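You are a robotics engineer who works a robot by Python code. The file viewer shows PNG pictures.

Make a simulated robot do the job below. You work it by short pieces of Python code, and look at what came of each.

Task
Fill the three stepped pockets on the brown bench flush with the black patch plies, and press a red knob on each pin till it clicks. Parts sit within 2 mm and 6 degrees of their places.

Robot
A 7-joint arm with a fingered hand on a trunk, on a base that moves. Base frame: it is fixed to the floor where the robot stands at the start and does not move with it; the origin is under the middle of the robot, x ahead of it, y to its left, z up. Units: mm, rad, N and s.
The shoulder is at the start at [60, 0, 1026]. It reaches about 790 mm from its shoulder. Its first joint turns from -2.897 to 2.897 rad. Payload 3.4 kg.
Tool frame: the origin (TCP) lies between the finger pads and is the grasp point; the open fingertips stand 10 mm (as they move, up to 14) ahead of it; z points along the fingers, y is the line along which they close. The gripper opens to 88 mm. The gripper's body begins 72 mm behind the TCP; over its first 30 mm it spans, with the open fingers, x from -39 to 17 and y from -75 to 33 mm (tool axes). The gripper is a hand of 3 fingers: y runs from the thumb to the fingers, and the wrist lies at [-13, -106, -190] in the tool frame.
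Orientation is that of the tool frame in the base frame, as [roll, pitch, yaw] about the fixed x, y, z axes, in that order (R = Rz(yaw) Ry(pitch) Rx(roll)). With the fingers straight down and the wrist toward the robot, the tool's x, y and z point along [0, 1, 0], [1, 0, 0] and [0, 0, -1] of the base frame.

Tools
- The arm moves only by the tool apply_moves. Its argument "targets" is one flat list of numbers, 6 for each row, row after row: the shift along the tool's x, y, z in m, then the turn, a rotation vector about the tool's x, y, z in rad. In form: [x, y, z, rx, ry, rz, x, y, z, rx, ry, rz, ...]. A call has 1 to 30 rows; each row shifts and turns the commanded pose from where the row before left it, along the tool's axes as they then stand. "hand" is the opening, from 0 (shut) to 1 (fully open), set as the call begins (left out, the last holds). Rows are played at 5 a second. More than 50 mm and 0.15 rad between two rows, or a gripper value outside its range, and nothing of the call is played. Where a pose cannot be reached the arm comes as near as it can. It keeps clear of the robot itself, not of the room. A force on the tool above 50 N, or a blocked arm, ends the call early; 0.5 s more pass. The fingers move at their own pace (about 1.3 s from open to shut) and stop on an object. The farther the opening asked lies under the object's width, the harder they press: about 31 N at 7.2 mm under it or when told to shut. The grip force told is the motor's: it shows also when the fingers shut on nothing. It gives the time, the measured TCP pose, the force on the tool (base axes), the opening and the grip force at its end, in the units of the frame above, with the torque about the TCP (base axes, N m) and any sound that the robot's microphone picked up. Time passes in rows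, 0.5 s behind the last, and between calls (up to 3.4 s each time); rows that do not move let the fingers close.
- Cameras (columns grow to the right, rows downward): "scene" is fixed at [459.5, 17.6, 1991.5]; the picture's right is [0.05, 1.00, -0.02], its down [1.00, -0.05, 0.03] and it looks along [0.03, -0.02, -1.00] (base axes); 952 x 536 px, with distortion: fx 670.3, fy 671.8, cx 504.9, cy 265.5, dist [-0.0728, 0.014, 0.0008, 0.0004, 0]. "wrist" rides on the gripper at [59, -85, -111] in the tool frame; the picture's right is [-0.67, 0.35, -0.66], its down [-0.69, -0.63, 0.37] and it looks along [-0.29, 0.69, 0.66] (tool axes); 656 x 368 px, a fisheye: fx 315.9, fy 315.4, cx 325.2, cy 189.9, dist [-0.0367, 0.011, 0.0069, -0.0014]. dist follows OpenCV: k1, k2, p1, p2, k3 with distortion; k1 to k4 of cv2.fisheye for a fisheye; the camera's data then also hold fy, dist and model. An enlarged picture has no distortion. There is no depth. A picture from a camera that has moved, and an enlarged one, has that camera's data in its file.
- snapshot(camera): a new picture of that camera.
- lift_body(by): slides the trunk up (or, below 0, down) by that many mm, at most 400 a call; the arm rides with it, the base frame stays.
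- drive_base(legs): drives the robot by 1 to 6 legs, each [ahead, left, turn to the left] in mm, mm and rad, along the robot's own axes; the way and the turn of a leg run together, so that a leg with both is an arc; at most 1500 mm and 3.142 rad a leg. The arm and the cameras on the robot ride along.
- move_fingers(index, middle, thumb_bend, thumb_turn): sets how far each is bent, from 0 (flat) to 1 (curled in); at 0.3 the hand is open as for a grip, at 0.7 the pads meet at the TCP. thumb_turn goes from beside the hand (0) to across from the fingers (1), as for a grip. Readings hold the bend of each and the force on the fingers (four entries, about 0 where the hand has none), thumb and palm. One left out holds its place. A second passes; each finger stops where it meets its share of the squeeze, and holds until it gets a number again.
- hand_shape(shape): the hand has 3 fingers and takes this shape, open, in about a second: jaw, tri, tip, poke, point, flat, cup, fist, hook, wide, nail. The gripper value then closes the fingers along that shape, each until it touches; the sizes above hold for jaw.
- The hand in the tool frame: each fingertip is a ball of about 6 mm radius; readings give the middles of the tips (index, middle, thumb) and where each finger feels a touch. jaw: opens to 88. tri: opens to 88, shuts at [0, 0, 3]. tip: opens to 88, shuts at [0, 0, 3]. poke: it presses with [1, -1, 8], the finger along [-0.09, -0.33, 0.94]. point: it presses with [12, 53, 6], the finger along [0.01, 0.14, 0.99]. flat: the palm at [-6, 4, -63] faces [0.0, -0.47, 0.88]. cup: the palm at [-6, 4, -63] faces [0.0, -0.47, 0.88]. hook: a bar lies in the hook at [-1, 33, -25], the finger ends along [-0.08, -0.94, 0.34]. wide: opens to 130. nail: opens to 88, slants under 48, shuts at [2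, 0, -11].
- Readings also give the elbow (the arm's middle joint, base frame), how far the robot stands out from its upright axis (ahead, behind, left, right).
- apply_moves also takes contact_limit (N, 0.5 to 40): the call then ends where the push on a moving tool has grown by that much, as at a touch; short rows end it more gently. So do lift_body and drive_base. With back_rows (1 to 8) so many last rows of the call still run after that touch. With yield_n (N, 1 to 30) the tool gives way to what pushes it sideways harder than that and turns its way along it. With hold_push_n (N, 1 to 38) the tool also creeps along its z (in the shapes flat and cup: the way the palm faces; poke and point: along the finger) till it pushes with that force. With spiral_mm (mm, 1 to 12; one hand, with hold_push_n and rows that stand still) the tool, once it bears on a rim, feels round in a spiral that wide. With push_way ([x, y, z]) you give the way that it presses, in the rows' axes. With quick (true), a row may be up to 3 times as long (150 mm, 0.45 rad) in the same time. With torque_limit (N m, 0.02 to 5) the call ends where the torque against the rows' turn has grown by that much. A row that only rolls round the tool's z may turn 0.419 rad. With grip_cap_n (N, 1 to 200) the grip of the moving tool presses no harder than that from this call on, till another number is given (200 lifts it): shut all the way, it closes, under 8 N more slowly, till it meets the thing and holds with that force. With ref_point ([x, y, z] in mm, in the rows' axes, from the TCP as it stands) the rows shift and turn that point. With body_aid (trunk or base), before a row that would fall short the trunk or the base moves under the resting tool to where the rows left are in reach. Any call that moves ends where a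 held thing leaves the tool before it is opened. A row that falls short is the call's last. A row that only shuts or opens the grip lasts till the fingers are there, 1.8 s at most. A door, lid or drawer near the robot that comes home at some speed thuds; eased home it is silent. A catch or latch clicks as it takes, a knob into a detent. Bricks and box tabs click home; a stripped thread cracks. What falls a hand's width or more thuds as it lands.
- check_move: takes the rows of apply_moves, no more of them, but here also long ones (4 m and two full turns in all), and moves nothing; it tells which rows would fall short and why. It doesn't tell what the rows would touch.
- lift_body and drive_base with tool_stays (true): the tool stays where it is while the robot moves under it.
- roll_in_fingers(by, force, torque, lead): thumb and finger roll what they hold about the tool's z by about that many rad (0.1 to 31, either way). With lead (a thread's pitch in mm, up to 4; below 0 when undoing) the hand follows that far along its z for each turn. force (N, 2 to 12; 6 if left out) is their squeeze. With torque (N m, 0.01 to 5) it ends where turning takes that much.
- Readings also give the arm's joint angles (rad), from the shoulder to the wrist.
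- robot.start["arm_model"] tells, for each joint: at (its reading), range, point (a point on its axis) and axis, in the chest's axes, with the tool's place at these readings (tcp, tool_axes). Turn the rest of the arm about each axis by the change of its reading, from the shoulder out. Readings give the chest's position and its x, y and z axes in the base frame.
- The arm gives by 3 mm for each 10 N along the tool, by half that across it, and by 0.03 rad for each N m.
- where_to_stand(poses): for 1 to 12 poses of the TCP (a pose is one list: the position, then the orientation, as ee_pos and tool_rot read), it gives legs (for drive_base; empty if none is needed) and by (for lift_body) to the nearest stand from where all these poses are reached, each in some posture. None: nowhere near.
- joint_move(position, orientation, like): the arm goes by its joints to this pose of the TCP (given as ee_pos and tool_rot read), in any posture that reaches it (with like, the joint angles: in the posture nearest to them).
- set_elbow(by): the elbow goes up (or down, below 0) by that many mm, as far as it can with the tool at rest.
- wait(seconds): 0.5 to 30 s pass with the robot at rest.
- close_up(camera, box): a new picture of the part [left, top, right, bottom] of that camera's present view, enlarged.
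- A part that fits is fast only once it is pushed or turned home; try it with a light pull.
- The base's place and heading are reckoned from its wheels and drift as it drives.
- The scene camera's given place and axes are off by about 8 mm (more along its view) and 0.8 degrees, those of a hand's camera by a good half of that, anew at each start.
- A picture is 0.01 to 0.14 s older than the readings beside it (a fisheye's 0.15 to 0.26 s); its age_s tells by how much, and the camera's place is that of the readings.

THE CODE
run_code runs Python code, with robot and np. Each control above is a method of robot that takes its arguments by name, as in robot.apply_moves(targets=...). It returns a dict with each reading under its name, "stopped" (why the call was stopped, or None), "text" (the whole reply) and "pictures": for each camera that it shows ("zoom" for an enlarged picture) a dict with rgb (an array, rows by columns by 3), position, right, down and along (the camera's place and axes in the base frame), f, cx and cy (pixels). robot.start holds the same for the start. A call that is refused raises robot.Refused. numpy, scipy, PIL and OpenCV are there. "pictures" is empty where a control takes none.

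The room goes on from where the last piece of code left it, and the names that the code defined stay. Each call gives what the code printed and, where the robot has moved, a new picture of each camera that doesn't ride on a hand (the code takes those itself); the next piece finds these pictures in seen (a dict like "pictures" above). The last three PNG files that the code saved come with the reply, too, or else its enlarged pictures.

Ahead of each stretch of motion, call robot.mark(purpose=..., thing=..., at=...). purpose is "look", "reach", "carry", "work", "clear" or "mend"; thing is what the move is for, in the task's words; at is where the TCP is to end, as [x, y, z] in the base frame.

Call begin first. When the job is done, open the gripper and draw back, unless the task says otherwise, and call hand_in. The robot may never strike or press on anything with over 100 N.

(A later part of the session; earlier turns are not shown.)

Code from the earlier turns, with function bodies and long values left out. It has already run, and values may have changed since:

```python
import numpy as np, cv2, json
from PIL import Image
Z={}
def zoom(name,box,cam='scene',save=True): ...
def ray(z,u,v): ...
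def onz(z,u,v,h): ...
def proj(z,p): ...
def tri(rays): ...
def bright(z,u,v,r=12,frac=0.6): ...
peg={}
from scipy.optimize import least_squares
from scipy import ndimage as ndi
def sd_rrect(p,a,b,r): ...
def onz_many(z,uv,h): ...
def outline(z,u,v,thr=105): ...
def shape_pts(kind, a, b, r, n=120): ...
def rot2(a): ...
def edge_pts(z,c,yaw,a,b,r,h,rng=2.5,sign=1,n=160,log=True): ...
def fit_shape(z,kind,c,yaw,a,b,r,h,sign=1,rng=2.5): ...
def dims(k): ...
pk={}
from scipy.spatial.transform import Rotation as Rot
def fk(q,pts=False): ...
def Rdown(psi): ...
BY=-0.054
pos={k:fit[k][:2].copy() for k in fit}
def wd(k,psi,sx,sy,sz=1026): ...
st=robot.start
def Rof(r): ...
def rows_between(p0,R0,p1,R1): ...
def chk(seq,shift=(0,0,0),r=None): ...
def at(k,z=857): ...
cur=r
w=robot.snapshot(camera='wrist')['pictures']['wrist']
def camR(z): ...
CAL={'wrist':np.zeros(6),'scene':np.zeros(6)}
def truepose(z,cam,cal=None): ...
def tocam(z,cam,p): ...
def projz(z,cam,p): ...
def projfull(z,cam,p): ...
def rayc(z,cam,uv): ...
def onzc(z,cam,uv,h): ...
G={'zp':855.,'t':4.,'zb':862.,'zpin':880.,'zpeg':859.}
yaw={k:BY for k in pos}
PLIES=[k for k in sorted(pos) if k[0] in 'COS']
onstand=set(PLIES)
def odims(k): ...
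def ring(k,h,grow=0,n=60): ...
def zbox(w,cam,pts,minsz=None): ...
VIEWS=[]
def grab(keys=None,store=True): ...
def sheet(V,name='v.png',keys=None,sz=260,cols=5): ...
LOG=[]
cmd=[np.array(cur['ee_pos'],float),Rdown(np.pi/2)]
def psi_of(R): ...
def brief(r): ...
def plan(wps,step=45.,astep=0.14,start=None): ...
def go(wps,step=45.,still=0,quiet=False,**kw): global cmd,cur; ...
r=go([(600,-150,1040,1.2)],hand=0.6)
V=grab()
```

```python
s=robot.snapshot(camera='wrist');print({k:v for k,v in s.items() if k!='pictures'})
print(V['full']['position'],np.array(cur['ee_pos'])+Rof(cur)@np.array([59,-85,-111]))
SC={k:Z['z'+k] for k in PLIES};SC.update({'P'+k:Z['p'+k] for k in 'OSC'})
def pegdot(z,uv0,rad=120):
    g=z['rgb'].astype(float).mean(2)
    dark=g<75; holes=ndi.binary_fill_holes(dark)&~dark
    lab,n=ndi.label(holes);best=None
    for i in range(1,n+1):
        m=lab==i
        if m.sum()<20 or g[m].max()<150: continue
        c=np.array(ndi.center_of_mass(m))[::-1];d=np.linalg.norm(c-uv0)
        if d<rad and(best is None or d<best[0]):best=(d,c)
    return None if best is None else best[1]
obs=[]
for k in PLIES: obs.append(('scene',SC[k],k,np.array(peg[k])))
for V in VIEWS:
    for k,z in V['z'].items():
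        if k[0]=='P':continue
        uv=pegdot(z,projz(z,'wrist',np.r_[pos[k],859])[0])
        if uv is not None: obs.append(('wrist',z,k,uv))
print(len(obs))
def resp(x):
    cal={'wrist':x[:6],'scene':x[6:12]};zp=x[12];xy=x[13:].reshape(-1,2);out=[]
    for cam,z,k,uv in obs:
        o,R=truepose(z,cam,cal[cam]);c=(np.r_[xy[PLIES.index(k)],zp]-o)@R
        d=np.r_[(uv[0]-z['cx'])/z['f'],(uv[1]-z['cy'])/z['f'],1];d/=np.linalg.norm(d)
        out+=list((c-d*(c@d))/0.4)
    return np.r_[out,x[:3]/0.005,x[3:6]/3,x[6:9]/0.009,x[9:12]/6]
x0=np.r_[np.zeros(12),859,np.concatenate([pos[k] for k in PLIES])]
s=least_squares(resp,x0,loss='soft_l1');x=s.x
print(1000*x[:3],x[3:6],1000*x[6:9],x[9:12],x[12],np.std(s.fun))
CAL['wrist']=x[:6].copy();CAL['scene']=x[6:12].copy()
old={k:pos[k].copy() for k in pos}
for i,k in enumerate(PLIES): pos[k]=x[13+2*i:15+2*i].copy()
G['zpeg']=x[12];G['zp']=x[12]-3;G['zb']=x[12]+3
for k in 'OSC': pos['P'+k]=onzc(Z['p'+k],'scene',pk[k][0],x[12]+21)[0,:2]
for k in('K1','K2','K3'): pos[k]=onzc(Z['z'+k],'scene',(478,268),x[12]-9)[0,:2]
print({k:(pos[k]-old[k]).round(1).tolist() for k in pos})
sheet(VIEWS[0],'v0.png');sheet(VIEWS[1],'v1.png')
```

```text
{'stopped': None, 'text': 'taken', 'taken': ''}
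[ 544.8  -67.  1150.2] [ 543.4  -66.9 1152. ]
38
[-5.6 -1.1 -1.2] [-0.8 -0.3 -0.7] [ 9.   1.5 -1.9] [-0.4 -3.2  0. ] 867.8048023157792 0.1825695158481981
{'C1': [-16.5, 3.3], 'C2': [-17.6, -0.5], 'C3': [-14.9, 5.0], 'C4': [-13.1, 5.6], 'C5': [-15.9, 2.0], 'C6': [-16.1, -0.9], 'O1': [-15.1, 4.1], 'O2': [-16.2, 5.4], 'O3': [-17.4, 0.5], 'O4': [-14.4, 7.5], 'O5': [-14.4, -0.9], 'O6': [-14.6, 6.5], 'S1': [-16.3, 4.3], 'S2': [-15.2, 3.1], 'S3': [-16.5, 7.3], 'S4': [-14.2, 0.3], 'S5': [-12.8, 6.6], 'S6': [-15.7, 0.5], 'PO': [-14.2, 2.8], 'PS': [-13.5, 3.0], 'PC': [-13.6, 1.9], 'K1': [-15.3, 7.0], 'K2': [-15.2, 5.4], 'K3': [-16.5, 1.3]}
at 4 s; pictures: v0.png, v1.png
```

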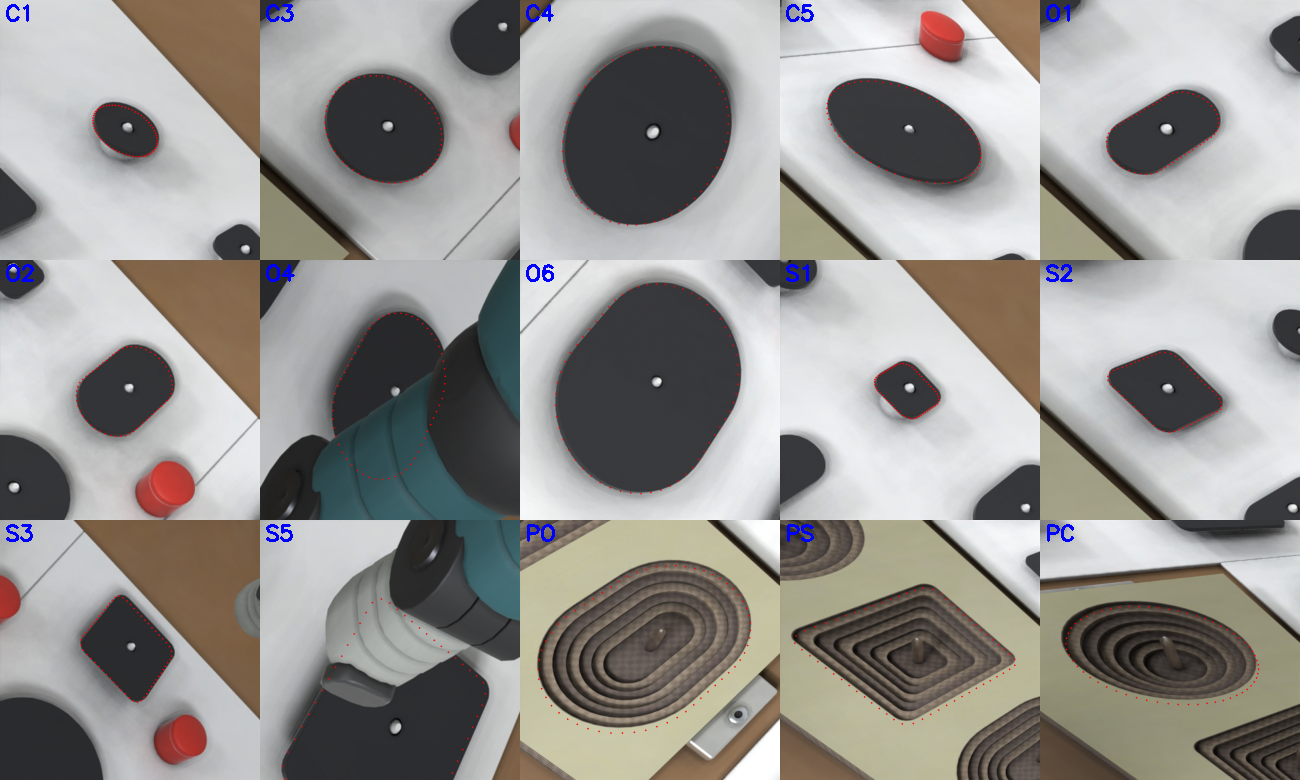

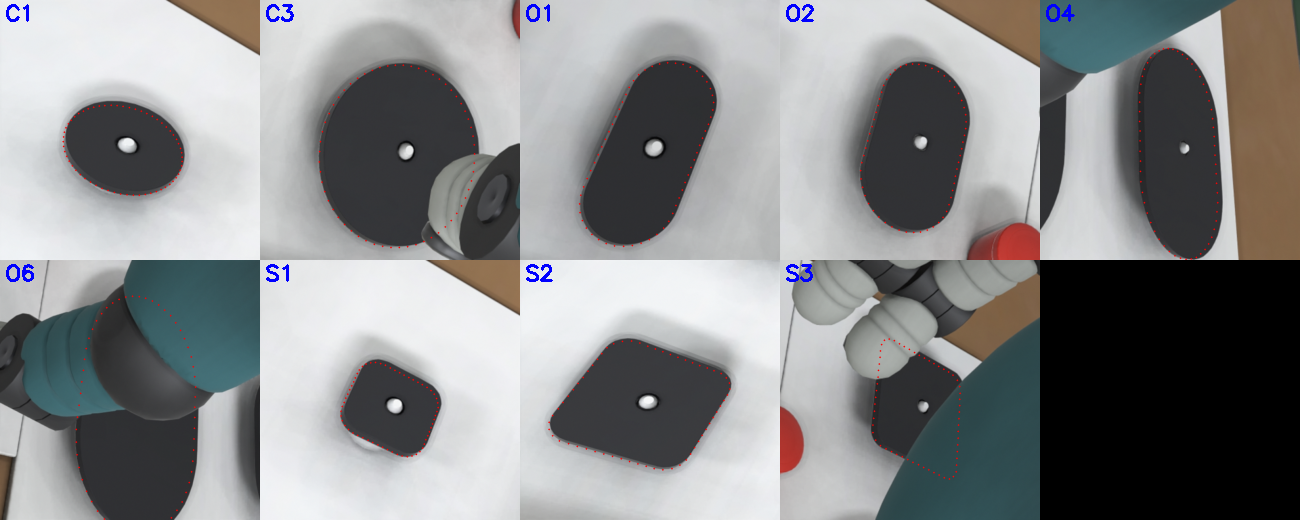

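```python
w=robot.snapshot(camera='wrist')['pictures']['wrist'];print(w['position'],V['full']['position'])
r=robot.wait(seconds=0.5);brief(r)
w=robot.snapshot(camera='wrist')['pictures']['wrist'];print(w['position'])
np.set_printoptions(precision=4,suppress=True)
print(Rof(r).T@(w['position']-np.array(r['ee_pos'])), Rof(r).T@camR(w))
w0=Z['w0a'];print(Rof(st).T@(w0['position']-np.array(st['ee_pos'])), Rof(st).T@camR(w0))
w0=VIEWS[0]['full'];r0=VIEWS[0]['read'];print(Rof(r0).T@(w0['position']-np.array(r0['ee_pos'])), Rof(r0).T@camR(w0))
np.set_printoptions(precision=2,suppress=True)
for rr in (st,r0,cur,r):
    p,R=fk(np.array(rr['joint angles']));C=np.array(rr['chest axes']).T
    print(C@p+rr['chest position'],rr['ee_pos'],rr['chest position'],rr['robot x, y, heading'])
```

```text
[ 544.8  -67.  1150.2] [ 544.8  -67.  1150.2]
t 4.5 pos [601.8, -152.4, 1041.2] rot [3.139, -0.002, 1.203] F [-0.8, 0.2, -0.1] gap 51.3 gf 0.0 tips [[5.1, 32.2, 3.1], [-9.5, 32.4, 2.8], [-0.5, -33.0, 3.1]] q [0.328, -0.105, -0.04, 1.972, -0.005, 0.627, 0.005] elbow [212.6, -15.1, 1290.4] chestz 1025 stop None | ['mean force: [-1.04, 0.11, 0.34]', 'finger forces: [0.1, 0.1, 0.1, 0.1, 0.1, 0.0]']
[ 544.8  -67.1 1150.3]
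[  59.3185  -83.5756 -109.1986] [[-0.6699 -0.6849 -0.2866]
 [ 0.3479 -0.6306  0.6938]
 [-0.6559  0.3651  0.6607]]
[  59.2176  -86.3222 -110.9512] [[-0.6698 -0.6855 -0.2855]
 [ 0.3479 -0.6293  0.6949]
 [-0.656   0.3661  0.66  ]]
[  58.317   -83.3008 -110.9163] [[-0.6703 -0.6853 -0.2848]
 [ 0.3494 -0.63    0.6936]
 [-0.6547  0.3654  0.6617]]
[ 288.62 -262.5  1186.08] [289.1, -263.8, 1185.9] [-1.6, 0.6, 1024.7] [-4.1, -3.4, 0.003]
[ 434.74 -275.35 1185.48] [434.1, -274.1, 1186.2] [144.6, -11.8, 1024.6] [145.6, -15.5, 0.002]
[ 601.87 -151.52 1039.86] [601.8, -152.4, 1041.1] [144.6, -11.6, 1024.6] [145.5, -15.5, 0.002]
[ 601.85 -151.56 1039.87] [601.8, -152.4, 1041.2] [144.6, -11.6, 1024.6] [145.5, -15.5, 0.002]
at 5 s; pictures: scene
```

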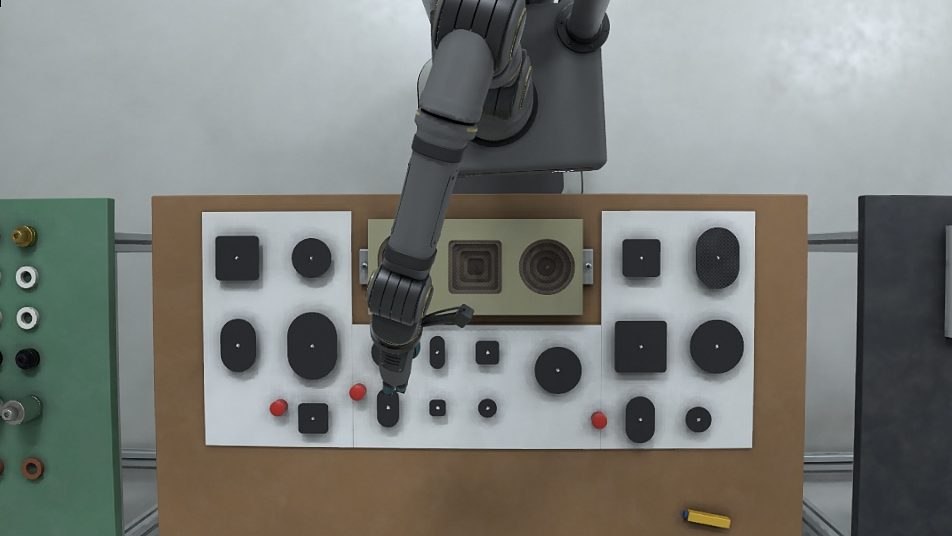

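```python
zoom('ft3',[300,180,370,245],'wrist');zoom('ft4',[250,275,320,340],'wrist')
RM0=camR({'right':[-0.6700,0.3484,-0.6555],'down':[-0.6852,-0.6300,0.3655],'along':[-0.2856,0.6941,0.6608]});TM0=np.array([59.,-85,-111])
MT={'R':RM0@Rot.from_rotvec(CAL['wrist'][:3]).as_matrix(),'t':TM0.copy()}
def projt(z,p,M=None):
    M=M or MT
    c=(np.atleast_2d(p)-M['t'])@M['R'];return np.stack([z['cx']+z['f']*c[:,0]/c[:,2], z['cy']+z['f']*c[:,1]/c[:,2]],-1)
def ballring(c,rad,M=None,n=72):
    M=M or MT
    d=np.array(c)-M['t'];L=np.linalg.norm(d);d/=L;a=np.cross(d,[0,0,1.]);a/=np.linalg.norm(a);b=np.cross(d,a)
    th=np.linspace(0,2*np.pi,n,endpoint=False)
    return np.array(c)-d*rad**2/L+rad*np.sqrt(1-rad**2/L**2)*(np.outer(np.cos(th),a)+np.outer(np.sin(th),b))
def drawtips(z,tips,rad=6,M=None):
    im=z['rgb'].copy()
    for t in tips:
        for u,v in projt(z,ballring(t,rad,M),M): cv2.circle(im,(int(round(u)),int(round(v))),1,(255,0,0),-1)
    return im
Image.fromarray(np.hstack([drawtips(Z[n],cur['fingertips']) for n in('ft3','ft4')])).save('ft.png')
print(Z['ft3']['f'],Z['ft4']['f'])
```

```text
2447.2 2447.2
at 5 s; pictures: ft3.png, ft4.png, ft.png
```

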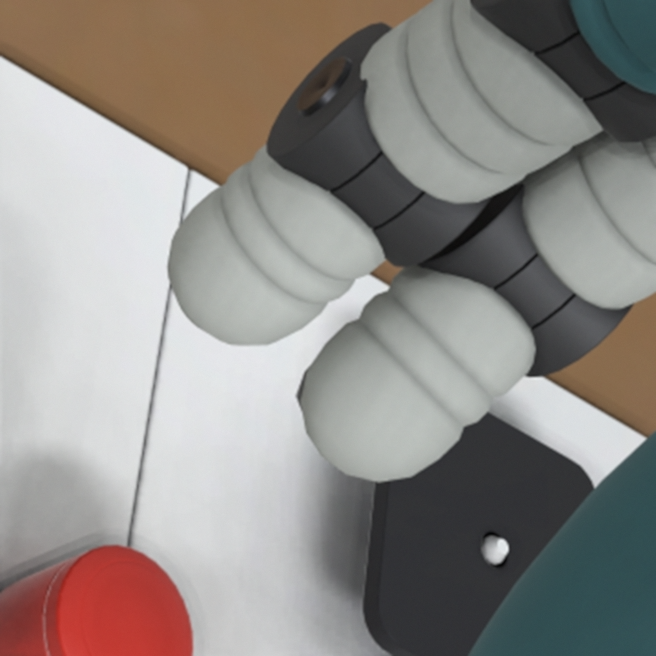

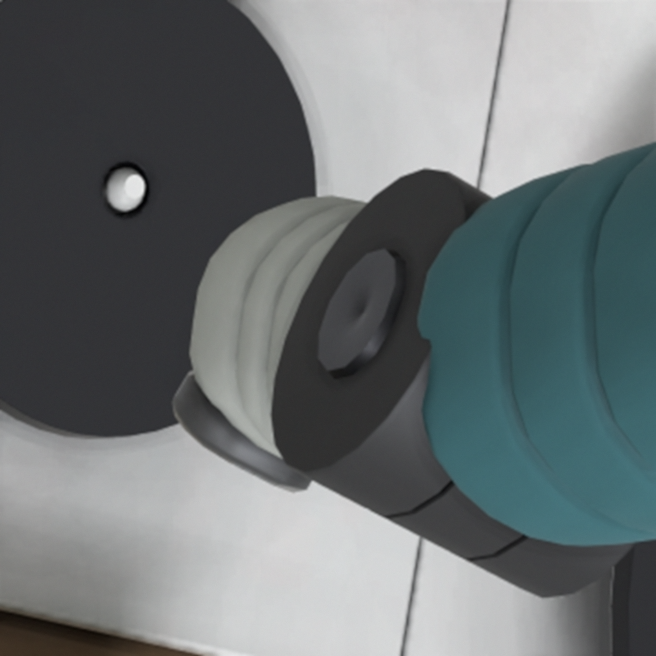

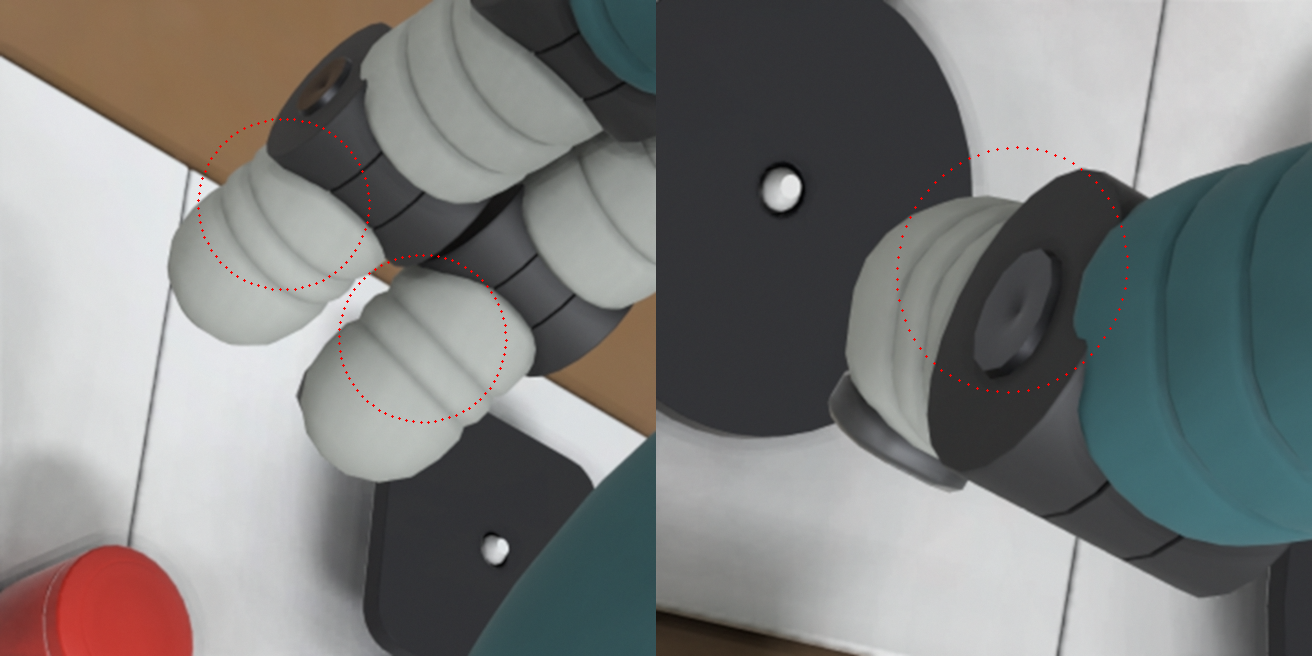

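```python
TIPOBS=[('ft3',cur['fingertips'][0],0,[(169,265),(175,235),(192,205),(178,300),(200,325),(235,343),(270,342),(300,328)]),
('ft3',cur['fingertips'][1],1,[(302,395),(310,365),(330,338),(308,430),(335,465),(370,480),(405,478),(435,460)]),
('ft4',cur['fingertips'][2],2,[(191,345),(197,285),(215,250),(245,220),(280,203)]),
('ft1',st['fingertips'][0],0,[(116,305),(122,280),(140,255),(122,340),(145,367),(185,378),(220,372)]),
('ft1',st['fingertips'][1],1,[(226,430),(235,400),(252,378),(235,465),(262,490),(300,496),(335,485)]),
('ft2',st['fingertips'][2],2,[(143,400),(147,360),(175,315),(146,445),(290,510),(320,497)])]
def tipres(R,t,rad):
    out=[]
    for n,c,i,pts in TIPOBS:
        z=Z[n];uv=np.array(pts,float)
        d=np.c_[(uv[:,0]-z['cx'])/z['f'],(uv[:,1]-z['cy'])/z['f'],np.ones(len(uv))]@R.T;d/=np.linalg.norm(d,axis=1)[:,None]
        out+=list(np.linalg.norm(np.cross(np.array(c)-t,d),axis=1)-rad[i//2])
    return np.array(out)
f=lambda x:np.r_[tipres(MT['R'],x[:3],x[3:5])/0.2,(x[:3]-TM0)/4,(x[3:5]-6)/1]
s=least_squares(f,np.r_[TM0,6,6.5]);print(s.x,np.std(s.fun)*0.2,np.sqrt(np.diag(np.linalg.inv(s.jac.T@s.jac))))
MT['t']=s.x[:3].copy()
im=np.vstack([np.hstack([drawtips(Z['ft3'],cur['fingertips'],s.x[3]),drawtips(Z['ft4'],cur['fingertips'],s.x[4])]),np.hstack([drawtips(Z['ft1'],st['fingertips'],s.x[3]),drawtips(Z['ft2'],st['fingertips'],s.x[4])])])
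Image.fromarray(im).save('ft.png')
```

```text
[  60.88  -82.4  -114.95    5.83    6.99] 0.30759260200073 [0.13 0.2  0.24 0.06 0.08]
at 5 s; pictures: ft.png
```

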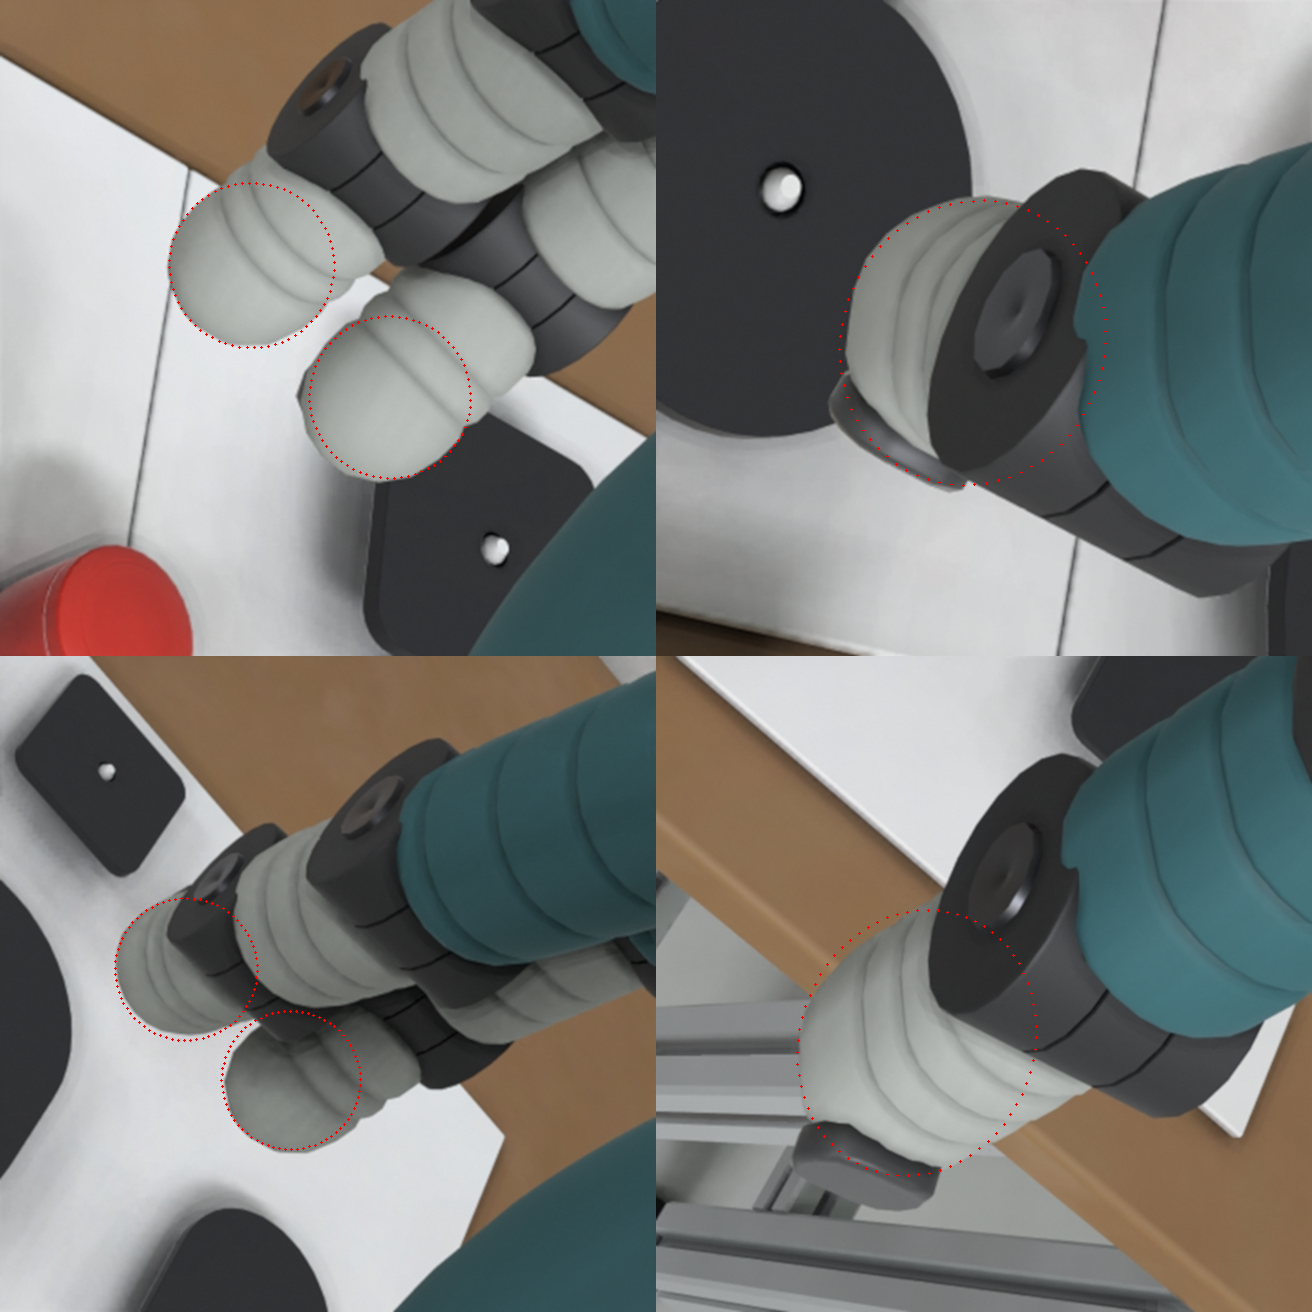

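```python
def toolprior(V):
    r=V['read'];w=V['full']
    R1=Rof(r);p1=np.array(r['ee_pos'])
    R2=camR(w)@RM0.T;p2=w['position']-R2@TM0
    p,R=fk(np.array(r['joint angles']));C=np.array(r['chest axes']).T
    p3=C@p+r['chest position'];U,_,Vt=np.linalg.svd(C@R);R3=U@Vt
    return (p1+p2+p3)/3,Rot.from_matrix([R1,R2,R3]).mean().as_matrix(),(p1,p2,p3)
# express the mount as a correction of the given camera data (for choosing boxes)
def setcal():
    CAL['wrist']=np.r_[Rot.from_matrix(RM0.T@MT['R']).as_rotvec(),RM0.T@(MT['t']-TM0)]
setcal()
x0=np.r_[CAL['wrist'],CAL['scene'],G['zpeg'],np.concatenate([pos[k] for k in PLIES])]
s=least_squares(lambda y:resp(np.r_[y[:3],x0[3:6],y[3:]]),np.r_[x0[:3],x0[6:]],loss='soft_l1');x=np.r_[s.x[:3],x0[3:6],s.x[3:]]
print(1000*x[:3],x[3:6],1000*x[6:9],x[9:12],x[12],np.std(s.fun))
CAL['scene']=x[6:12].copy()
for i,k in enumerate(PLIES): pos[k]=x[13+2*i:15+2*i].copy()
G['zpeg']=x[12];G['zp']=x[12]-1.5;G['zb']=x[12]+6
for k in 'OSC': pos['P'+k]=onzc(Z['p'+k],'scene',pk[k][0],x[12]+24)[0,:2]
for k in('K1','K2','K3'): pos[k]=onzc(Z['z'+k],'scene',(478,268),x[12]-9)[0,:2]
print(pos['C1'],G)
# best guess of the commanded pose so far
cmd[0]=np.array([600.9,-151.1,1040.])
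psi=0.8;Rg=Rdown(psi)
tgt=np.r_[pos['C1'],905]-Rg@np.array([-1.5,0,0])
r=go([(*(tgt+[-12,-10,28]),0.86),(*tgt,psi,20)],hand=0.55)
V=grab();print(toolprior(V)[2]);sheet(V);Image.fromarray(V['full']['rgb']).save('w.png')
```

```text
[-7.98  0.37 -0.09] [ 2.24 -4.37 -1.34] [7.47 0.32 0.64] [ 0.53 -1.49 -1.36] 872.6485588080602 0.2554807727367197
[720.14 -51.74] {'zp': np.float64(871.1485588080602), 't': 4.0, 'zb': np.float64(878.6485588080602), 'zpin': 880.0, 'zpeg': np.float64(872.6485588080602)}
t 6.3 pos [721.9, -53.0, 904.4] rot [3.14, 0.003, 0.803] F [0.1, -0.2, -0.6] gap 48.5 gf 0.2 tips [[4.6, 29.6, 3.0], [-8.9, 30.3, 2.9], [0.0, -31.5, 2.9]] q [-0.028, 0.499, 0.035, 1.66, -0.81, 0.684, 1.391] elbow [359.3, -5.0, 1238.8] chestz 1025 stop None | ['finger forces: [0.0, 0.1, 0.1, 0.0, 0.0, 0.0]', "joints allow a turn about the tool's z of: [1.396, -2.443]"]
   err [ 0.71 -2.34 -0.6 ] mrad [-3.26  0.94  3.  ]
(array([721.9, -53. , 904.4]), array([721.36, -53.38, 904.86]), array([721.3 , -52.12, 903.01]))
at 6 s; pictures: scene, v.png, w.png
```

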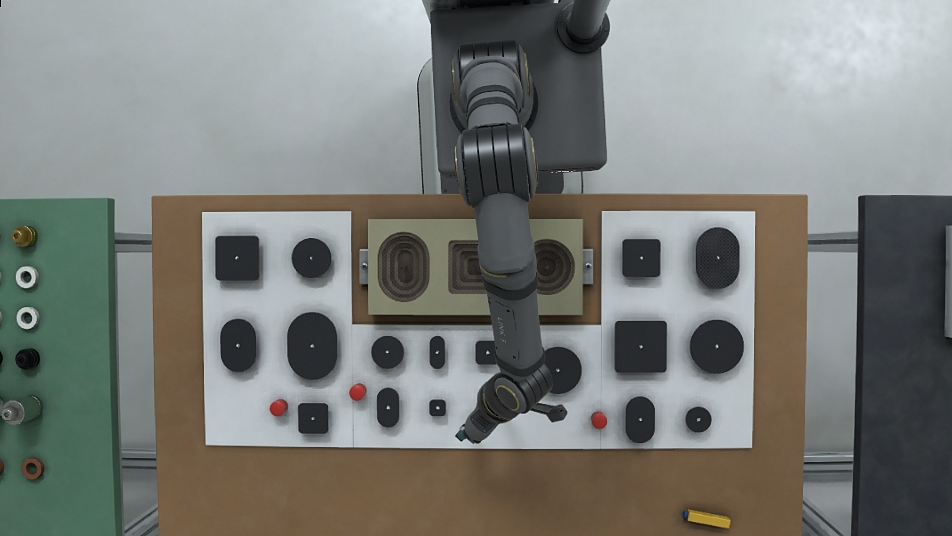

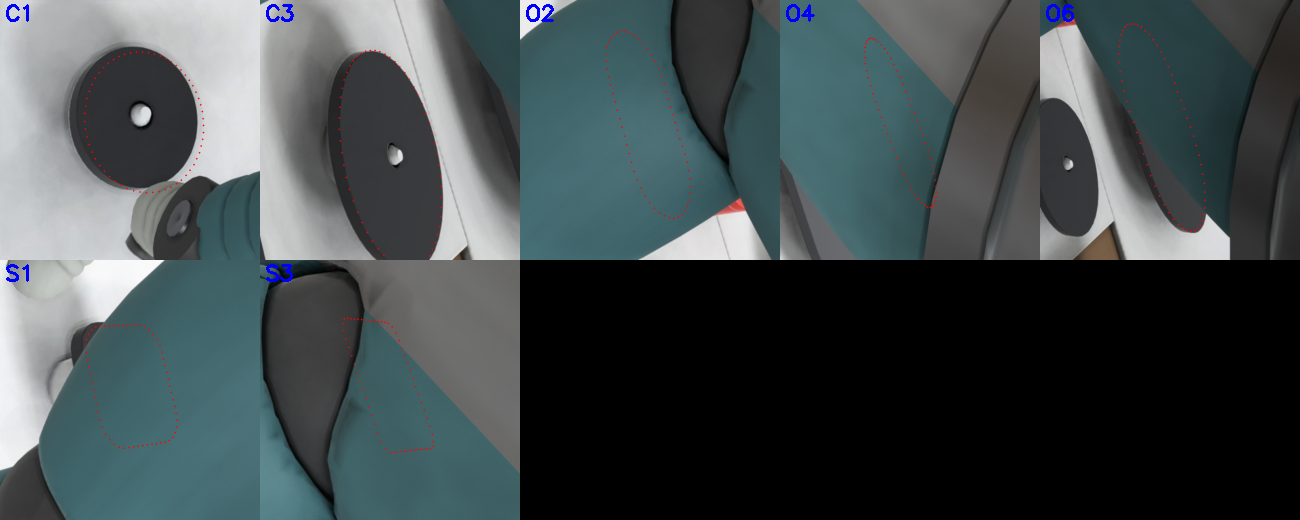

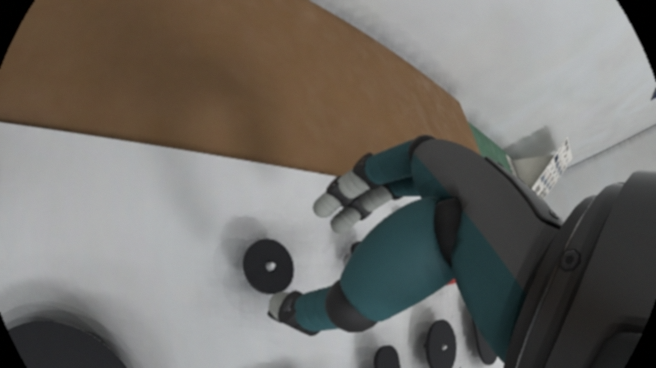

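```python
def sdist(k,p,off=0.):
    a,b,r=dims(k[1]+'6') if k[0]=='P' else dims(k)
    e=sd_rrect(p,a,b,r)-off
    q=np.abs(p)-np.array([a-r,b-r]);m=np.maximum(q,1e-9)*np.sign(p);n=m/np.maximum(np.linalg.norm(m,axis=1),1e-12)[:,None]
    return e,n
def edges(z,o,Rc,k,Po,Ro,t,rng=2.0,n=48,off=0.,pocket=False,dbg=None):
    """silhouette points of ply k (top-face centre Po, axes Ro) seen by a camera at o,Rc -> camera rays, level (0 top, 1 bottom)"""
    a,b,r=dims(k[1]+'6') if k[0]=='P' else dims(k)
    p,nn=shape_pts('',a,b,r-1e-6,n);p=p+nn*off
    oc=Ro.T@(o-Po)
    vis=((oc[:2]-p)*nn).sum(1)>0
    lev=(vis&(not pocket)).astype(float)
    def pr(q):
        c=(q@Ro.T+Po-o)@Rc;return np.stack([z['cx']+z['f']*c[:,0]/c[:,2],z['cy']+z['f']*c[:,1]/c[:,2]],-1),c
    P3=np.c_[p,-lev*t];uv,c=pr(P3)
    tg=pr(P3+np.c_[-nn[:,1],nn[:,0],0*lev]*0.1)[0]-uv;tg/=np.linalg.norm(tg,axis=1)[:,None]
    nv=np.c_[tg[:,1],-tg[:,0]];ou=pr(P3+np.c_[nn,0*lev]*0.1)[0]-uv;nv*=np.sign((nv*ou).sum(1))[:,None]
    rgb=z['rgb'].astype(float);g=rgb.mean(2);Hh,Ww=g.shape
    out=[];
    for i in range(n):
        sc=z['f']/c[i,2];L=max(rng*sc,4.);s=np.arange(-L-9,L+9.01,0.25)
        q=uv[i]+s[:,None]*nv[i]
        if q.min()<3 or q[:,0].max()>Ww-4 or q[:,1].max()>Hh-4: continue
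        v=np.mean([ndi.map_coordinates(g,(q+j*tg[i]).T[::-1],order=1) for j in(-2,-1,0,1,2)],0)
        d=ndi.gaussian_filter1d(v,5,order=1);d[:36]=0;d[-36:]=0;j=d.argmax()
        if j<=36 or j>=len(s)-37: continue
        vi,vo=v[j-28],v[j+28]
        ci=rgb[int(q[j-28,1]),int(q[j-28,0])];co=rgb[int(q[j+28,1]),int(q[j+28,0])]
        if pocket:
            if vo-vi<20 or co[1]-co[2]<10 or co[1]<co[0]-8 or co[0]<80: continue
        elif vi>75 or vo-vi<25 or ci[1]-ci[0]>12 or co[1]-co[0]>22: continue
        dj=0.5*(d[j-1]-d[j+1])/(d[j-1]-2*d[j]+d[j+1]-1e-12)
        e=uv[i]+(s[j]+0.25*dj)*nv[i]
        out.append([(e[0]-z['cx'])/z['f'],(e[1]-z['cy'])/z['f'],1,lev[i]])
        if dbg is not None: cv2.circle(dbg,(int(round(e[0])),int(round(e[1]))),2,(0,255,0) if lev[i] else (255,0,0),-1)
    out=np.array(out).reshape(-1,4);out[:,:3]/=np.linalg.norm(out[:,:3],axis=1)[:,None]
    return out
def eres(E,o,Rc,k,Po,Ro,t,off=0.):
    oc=Ro.T@(o-Po);d=E[:,:3]@(Ro.T@Rc).T
    L=(-E[:,3]*t-oc[2])/d[:,2];p=oc[:2]+d[:,:2]*L[:,None]
    e,n=sdist(k,p,off)
    dn=(d[:,:2]*n).sum(1);fs=np.abs(d[:,2])/np.sqrt(d[:,2]**2+dn**2)
    return e*fs/L
def Rz(a): return Rot.from_rotvec([0,0,a]).as_matrix()
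OBJ=PLIES+['PO','PS','PC']
G.update(off=1.1,bw=0.,bs=0.)
for V in VIEWS: V['prior']=toolprior(V)[:2];V['d']=np.zeros(6)
def vpose(V,d=None,M=None):
    d=V['d'] if d is None else d;M=M or MT
    p=V['prior'][0]+d[:3];R=Rot.from_rotvec(d[3:]).as_matrix()@V['prior'][1]
    return p+R@M['t'],R@M['R'],p,R
def collect(rng):
    EO=[]
    for k in OBJ:
        pk_=k[0]=='P';Po=np.r_[pos[k],G['zb'] if pk_ else G['zp']];Ro=Rz(yaw[k]);off=G['off'] if pk_ else 0
        o,Rc=truepose(SC[k],'scene');E=edges(SC[k],o,Rc,k,Po,Ro,G['t'],rng,off=off,pocket=pk_);EO.append((-1,k,E))
        for i,V in enumerate(VIEWS):
            if k in V['z'] and k not in V.get('skip',()):
                o,Rc=vpose(V)[:2];E=edges(V['z'][k],o,Rc,k,Po,Ro,G['t'],rng,off=off,pocket=pk_)
                if len(E)>=20: EO.append((i,k,E))
    return EO
def bundle(EO,verbose=True):
    nv=len(VIEWS)
    x0=np.r_[1000*Rot.from_matrix(RM0.T@MT['R']).as_rotvec(),MT['t'],1000*CAL['scene'][:3],CAL['scene'][3:],G['zp'],G['t'],G['zb'],G['off'],G['bw'],G['bs'],5.83,7.0,
        np.concatenate([np.r_[pos[k],1000*yaw[k]] for k in OBJ]),np.concatenate([V['d']*[1,1,1,1e3,1e3,1e3] for V in VIEWS])]
    no=20+3*len(OBJ)
    def un(x):
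        M={'R':RM0@Rot.from_rotvec(x[:3]/1000).as_matrix(),'t':x[3:6]};sc=np.r_[x[6:9]/1000,x[9:12]]
        return M,sc,x[20:no].reshape(-1,3),x[no:].reshape(-1,6)*[1,1,1,1e-3,1e-3,1e-3]
    def f(x):
        M,sc,ob,ds=un(x);zp,t,zb,off,bw,bs=x[12:18]
        cams=[vpose(V,ds[i],M)[:2] for i,V in enumerate(VIEWS)]+[truepose(SC['C1'],'scene',sc)]
        Rs={k:Rz(ob[j,2]/1000) for j,k in enumerate(OBJ)}
        out=[]
        for i,k,E in EO:
            j=OBJ.index(k);pk_=k[0]=='P'
            e=eres(E,*cams[i],k,np.r_[ob[j,:2],zb if pk_ else zp],Rs[k],t,off if pk_ else 0)
            e=(e-bs*1e-4)/1.2e-4 if i<0 else (e-bw*1e-4)/5e-4
            out.append(np.sign(e)*np.sqrt(np.log1p(e*e)))
        pri=np.r_[x[:3]/5,(x[3:6]-TM0)/4,x[6:9]/9,x[9:12]/6,(t-4)/2,bw/5,bs/2,x[18:20]-[6,7],(ob[:,2]-1000*np.mean(ob[6:,2])/1000)/30,(ds*[1/.6,1/.6,1/.6,1e3/.8,1e3/.8,1e3/.8]).ravel()]
        return np.r_[np.concatenate(out),tipres(M['R'],M['t'],x[18:20])/0.6,pri]
    s=least_squares(f,x0,max_nfev=25);x=s.x;M,sc,ob,ds=un(x)
    sd=np.sqrt(np.diag(np.linalg.inv(s.jac.T@s.jac)))
    MT.update(R=M['R'],t=M['t'].copy());CAL['scene']=sc;setcal()
    G.update(zp=x[12],t=x[13],zb=x[14],off=x[15],bw=x[16],bs=x[17])
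    for j,k in enumerate(OBJ): pos[k]=ob[j,:2].copy();yaw[k]=ob[j,2]/1000
    for i,V in enumerate(VIEWS): V['d']=ds[i]
    if verbose:
        print('mount',x[:6],sd[:6],'\nscene',x[6:12],sd[6:12],'\nzp,t,zb,off,bw,bs,rad',x[12:20],sd[12:20],'rms',np.std(s.fun))
        print('views',x[no:].reshape(-1,6))
import time;t0=time.time()
for k in OBJ: yaw[k]=-0.054
for rng in (3.0,1.2,0.7):
    EO=collect(rng);bundle(EO,rng<1)
print(time.time()-t0,[(i,k,len(E)) for i,k,E in EO if i>=0])
for k in OBJ: print(k,pos[k],'%.2f'%np.degrees(yaw[k]),end='; ')
V=VIEWS[-1];z=V['z']['C1'];im=z['rgb'].copy();edges(z,*vpose(V)[:2],'C1',np.r_[pos['C1'],G['zp']],np.eye(3),G['t'],0.7,dbg=im);Image.fromarray(im).save('e.png')
```

```text
mount [  -1.66   -1.03    1.4    60.48  -82.98 -114.84] [1.41 0.89 1.36 0.43 0.51 0.65] 
scene [  8.14  10.73  -1.4   -9.13  -1.14 -10.1 ] [0.91 0.45 1.94 0.83 1.17 0.88] 
zp,t,zb,off,bw,bs,rad [871.42   3.76 881.25   0.91  -2.16  -0.76   5.85   7.06] [0.74 0.06 0.74 0.02 0.4  0.14 0.19 0.24] rms 0.5151167543239683
views [[-0.24 -0.62 -0.52 -0.03 -0.51 -0.4 ]
 [ 0.14  0.83 -0.22 -0.31  0.38 -1.  ]
 [ 0.13 -0.12  0.64  0.59 -0.12  1.27]]
37.34074139595032 [(0, 'C1', 48), (1, 'C1', 42), (2, 'C1', 44), (0, 'C3', 48), (1, 'C3', 35), (2, 'C3', 37), (0, 'C4', 47), (0, 'C5', 43), (0, 'O1', 42), (1, 'O1', 48), (0, 'O2', 48), (1, 'O2', 43), (1, 'O4', 38), (0, 'O6', 46), (0, 'S1', 48), (1, 'S1', 46), (0, 'S2', 48), (1, 'S2', 47), (0, 'S3', 48), (0, 'PO', 48), (0, 'PS', 48), (0, 'PC', 48)]
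C1 [721.83 -49.39] -2.98; C2 [760.49 309.32] -2.98; C3 [ 617.99 -214.38] -2.98; C4 [ 451.28 -335.96] -2.98; C5 [663.24  73.95] -2.98; C6 [637.22 345.86] -2.98; O1 [ 622.47 -129.45] -2.94; O2 [ 712.87 -219.27] -2.97; O3 [755.28 209.41] -3.07; O4 [ 594.35 -473.6 ] -3.04; O5 [487.25 353.86] -3.02; O6 [ 601.23 -343.76] -3.04; S1 [ 717.32 -134.35] -2.97; S2 [626.93 -44.39] -2.92; S3 [ 726.12 -350.22] -2.95; S4 [480.41 223.99] -3.03; S5 [ 444.38 -465.97] -2.98; S6 [630.55 216.03] -2.94; PO [ 474.68 -176.77] -2.94; PS [480.97 -56.75] -2.96; PC [487.22  63.14] -2.98;
at 6 s; pictures: e.png
```

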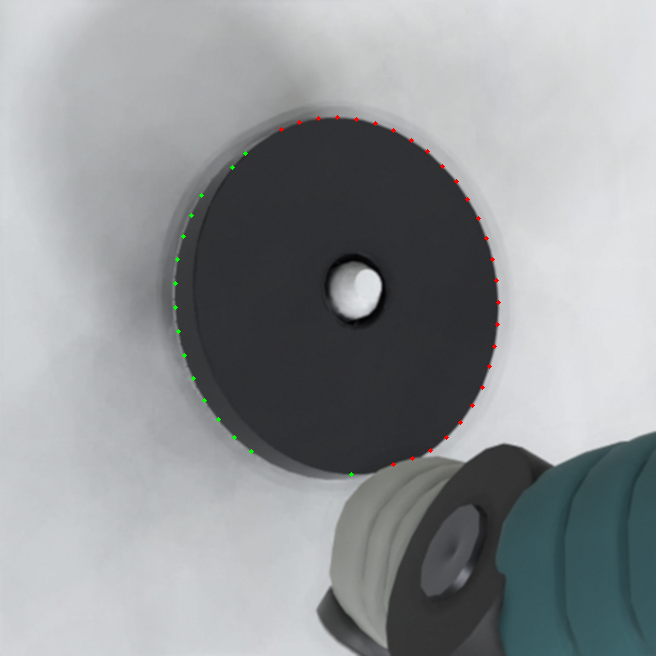

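```python
G['t']=3.9
FLIP=np.diag([1.,-1,-1])
def fitply(z,k,P0,R0,tilt=0.002,pz=1.0,dbg=None,pocket=False,rngs=(2.5,1.0,0.6),off=0.,n=72):
    """pose of ply k in the tool frame; P0 top-face centre, R0 axes (z up out of the top face)"""
    x=np.zeros(6);o,Rc=MT['t'],MT['R'];P0=np.array(P0,float)
    un=lambda x:(P0+x[:3],R0@Rot.from_rotvec(x[3:]/1000).as_matrix())
    for it,rng in enumerate(rngs):
        E=edges(z,o,Rc,k,*un(x),G['t'],rng,n=n,off=off,pocket=pocket,dbg=dbg if it==len(rngs)-1 else None)
        if len(E)<10: return None
        def f(x):
            e=(eres(E,o,Rc,k,*un(x),G['t'],off)-G['bw']*1e-4)/(5e-4 if it else 1.5e-3)
            return np.r_[np.sign(e)*np.sqrt(np.log1p(e*e)),x[:2]/5,x[2]/pz,x[3:5]/(1000*tilt),x[5]/100]
        s=least_squares(f,x);x=s.x
    sd=np.sqrt(np.diag(np.linalg.inv(s.jac.T@s.jac)))
    Pp,Rp=un(x)
    return dict(P=Pp,R=Rp,sd=sd,n=len(E),rms=np.median(np.abs(s.fun[:len(E)])),x=x)
def intool(V,Pw,Rw=None):
    p,R=vpose(V)[2:];return R.T@(np.array(Pw)-p),(None if Rw is None else R.T@Rw)
def look(keys,store=False):
    V=grab(keys,store);V['prior']=toolprior(V)[:2];V['d']=np.zeros(6);return V
def seeply(V,k,name='e.png',**kw):
    P0,R0=intool(V,np.r_[pos[k],G['zp']],Rz(yaw[k]));im=V['z'][k]['rgb'].copy()
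    F=fitply(V['z'][k],k,P0,R0,dbg=im,**kw);Image.fromarray(im).save(name)
    print(k,'in tool',F['P'],'shift',F['x'],'sd',F['sd'],'n',F['n'],'rms %.2f'%F['rms']);return F
F=seeply(VIEWS[-1],'C1')
want=np.array([-1.5,0.3,3.0-G['t']/2])
d=vpose(VIEWS[-1])[3]@(F['P']-want);print(d)
tgt=cmd[0]+d
r=go([(*(tgt+[0,0,8]),psi,15),(*tgt,psi,5)])
V=look(['C1'],True);F=seeply(V,'C1')
```

```text
C1 in tool [ 2.6  -2.06 33.69] shift [-0.18  0.24  0.38  0.86 -0.18  0.03] sd [  0.06   0.08   0.15   1.85   1.85 100.  ] n 66 rms 0.22
[  1.06   4.55 -32.64]
t 7.5 pos [723.3, -46.6, 871.8] rot [3.14, 0.003, 0.803] F [-0.3, -0.5, -0.1] gap 48.5 gf 0.0 tips [[4.6, 29.6, 3.0], [-8.9, 30.3, 2.9], [0.0, -31.5, 2.9]] q [-0.07, 0.565, -0.002, 1.672, -0.866, 0.628, 1.485] elbow [373.9, -0.3, 1227.2] chestz 1025 stop None | ['finger forces: [0.0, 0.0, 0.0, 0.1, 0.0, 0.1]', "joints allow a turn about the tool's z of: [1.396, -2.443]"]
   err [ 1.06 -0.49 -0.56] mrad [-3.26  0.94  3.  ]
C1 in tool [-3.67  1.05  0.27] shift [-0.45  0.35 -0.25  0.17 -0.14 -0.04] sd [  0.07   0.1    0.14   1.79   1.73 100.  ] n 55 rms 0.19
at 8 s; pictures: scene, e.png
```

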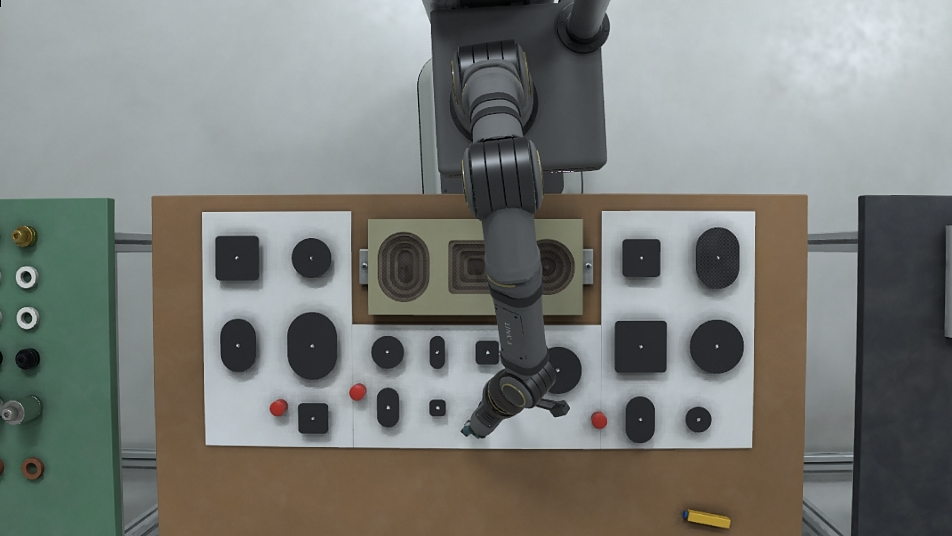

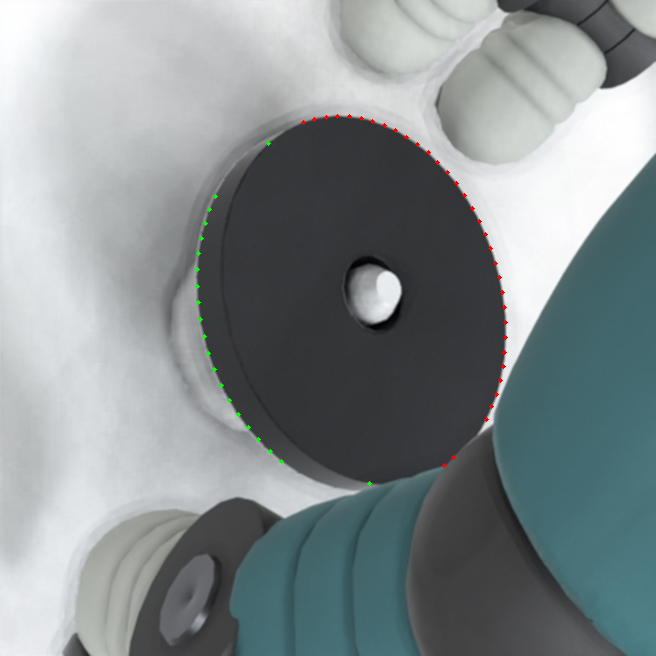

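```python
d=vpose(V)[3]@(F['P']-want)*0.8;print(d)
r=go([(*(cmd[0]+d),psi)],still=3,hand=0.0,grip_cap_n=8)
print(r['text'])
V=look(['C1'],False);F=seeply(V,'C1',tilt=0.05,pz=2)
```

```text
[-0.77 -1.66  0.63]
t 8.9 pos [722.9, -50.4, 871.6] rot [3.14, 0.003, 0.803] F [0.0, -0.5, 1.3] gap 24.8 gf 8.2 tips [[5.1, 17.4, 3.2], [-9.5, 17.9, 2.9], [-0.1, -21.8, 2.5]] q [-0.065, 0.562, -0.002, 1.674, -0.864, 0.625, 1.48] elbow [374.4, -1.3, 1227.5] chestz 1025 stop None | ['mean force: [0.08, -0.04, 0.32]', 'finger forces: [2.2, 1.1, 0.1, 0.0, 2.9, 0.0]', 'touch: [[3.9, 13.8, 3.3], [-6.6, 14.2, 3.7], [-1.1, -17.0, 3.6]]', "joints allow a turn about the tool's z of: [1.396, -2.443]"]
   err [ 1.43 -2.63 -1.38] mrad [-3.26  0.94  3.  ]
time: 8.9
ee_pos: [722.9, -50.4, 871.6]
tool_rot: [3.14, 0.003, 0.803]
force: [0.0, -0.5, 1.3]
mean force: [0.08, -0.04, 0.32]
moment: [0.01, 0.01, 0.04]
finger_gap: 24.8
gripper_force: 8.2
shape: jaw
bend: [0.59, 0.59, 0.57, 1.0]
finger forces: [2.2, 1.1, 0.1, 0.0, 2.9, 0.0]
fingertips: [[5.1, 17.4, 3.2], [-9.5, 17.9, 2.9], [-0.1, -21.8, 2.5]]
touch: [[3.9, 13.8, 3.3], [-6.6, 14.2, 3.7], [-1.1, -17.0, 3.6]]
joint angles: [-0.065, 0.562, -0.002, 1.674, -0.864, 0.625, 1.48]
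elbow: [374.4, -1.3, 1227.5]
joints allow a turn about the tool's z of: [1.396, -2.443]
trunk travel left (down, up): [-499.0, 91.0]
robot x, y, heading: [145.5, -15.5, 0.002]
stands out: [615.0, 269.0, 249.0, 249.0]
chest position: [145.0, -11.4, 1024.6]
chest axes: [[1.0, 0.0001, 0.0001], [-0.0001, 1.0, -0.0006], [-0.0001, 0.0006, 1.0]]
C1 in tool [-1.5  -1.71  0.58] shift [-1.15 -0.2  -0.2   2.72 -1.41 -0.  ] sd [  0.2    0.35   0.48   7.16   4.94 100.  ] n 46 rms 0.32
at 9 s; pictures: scene, e.png
```

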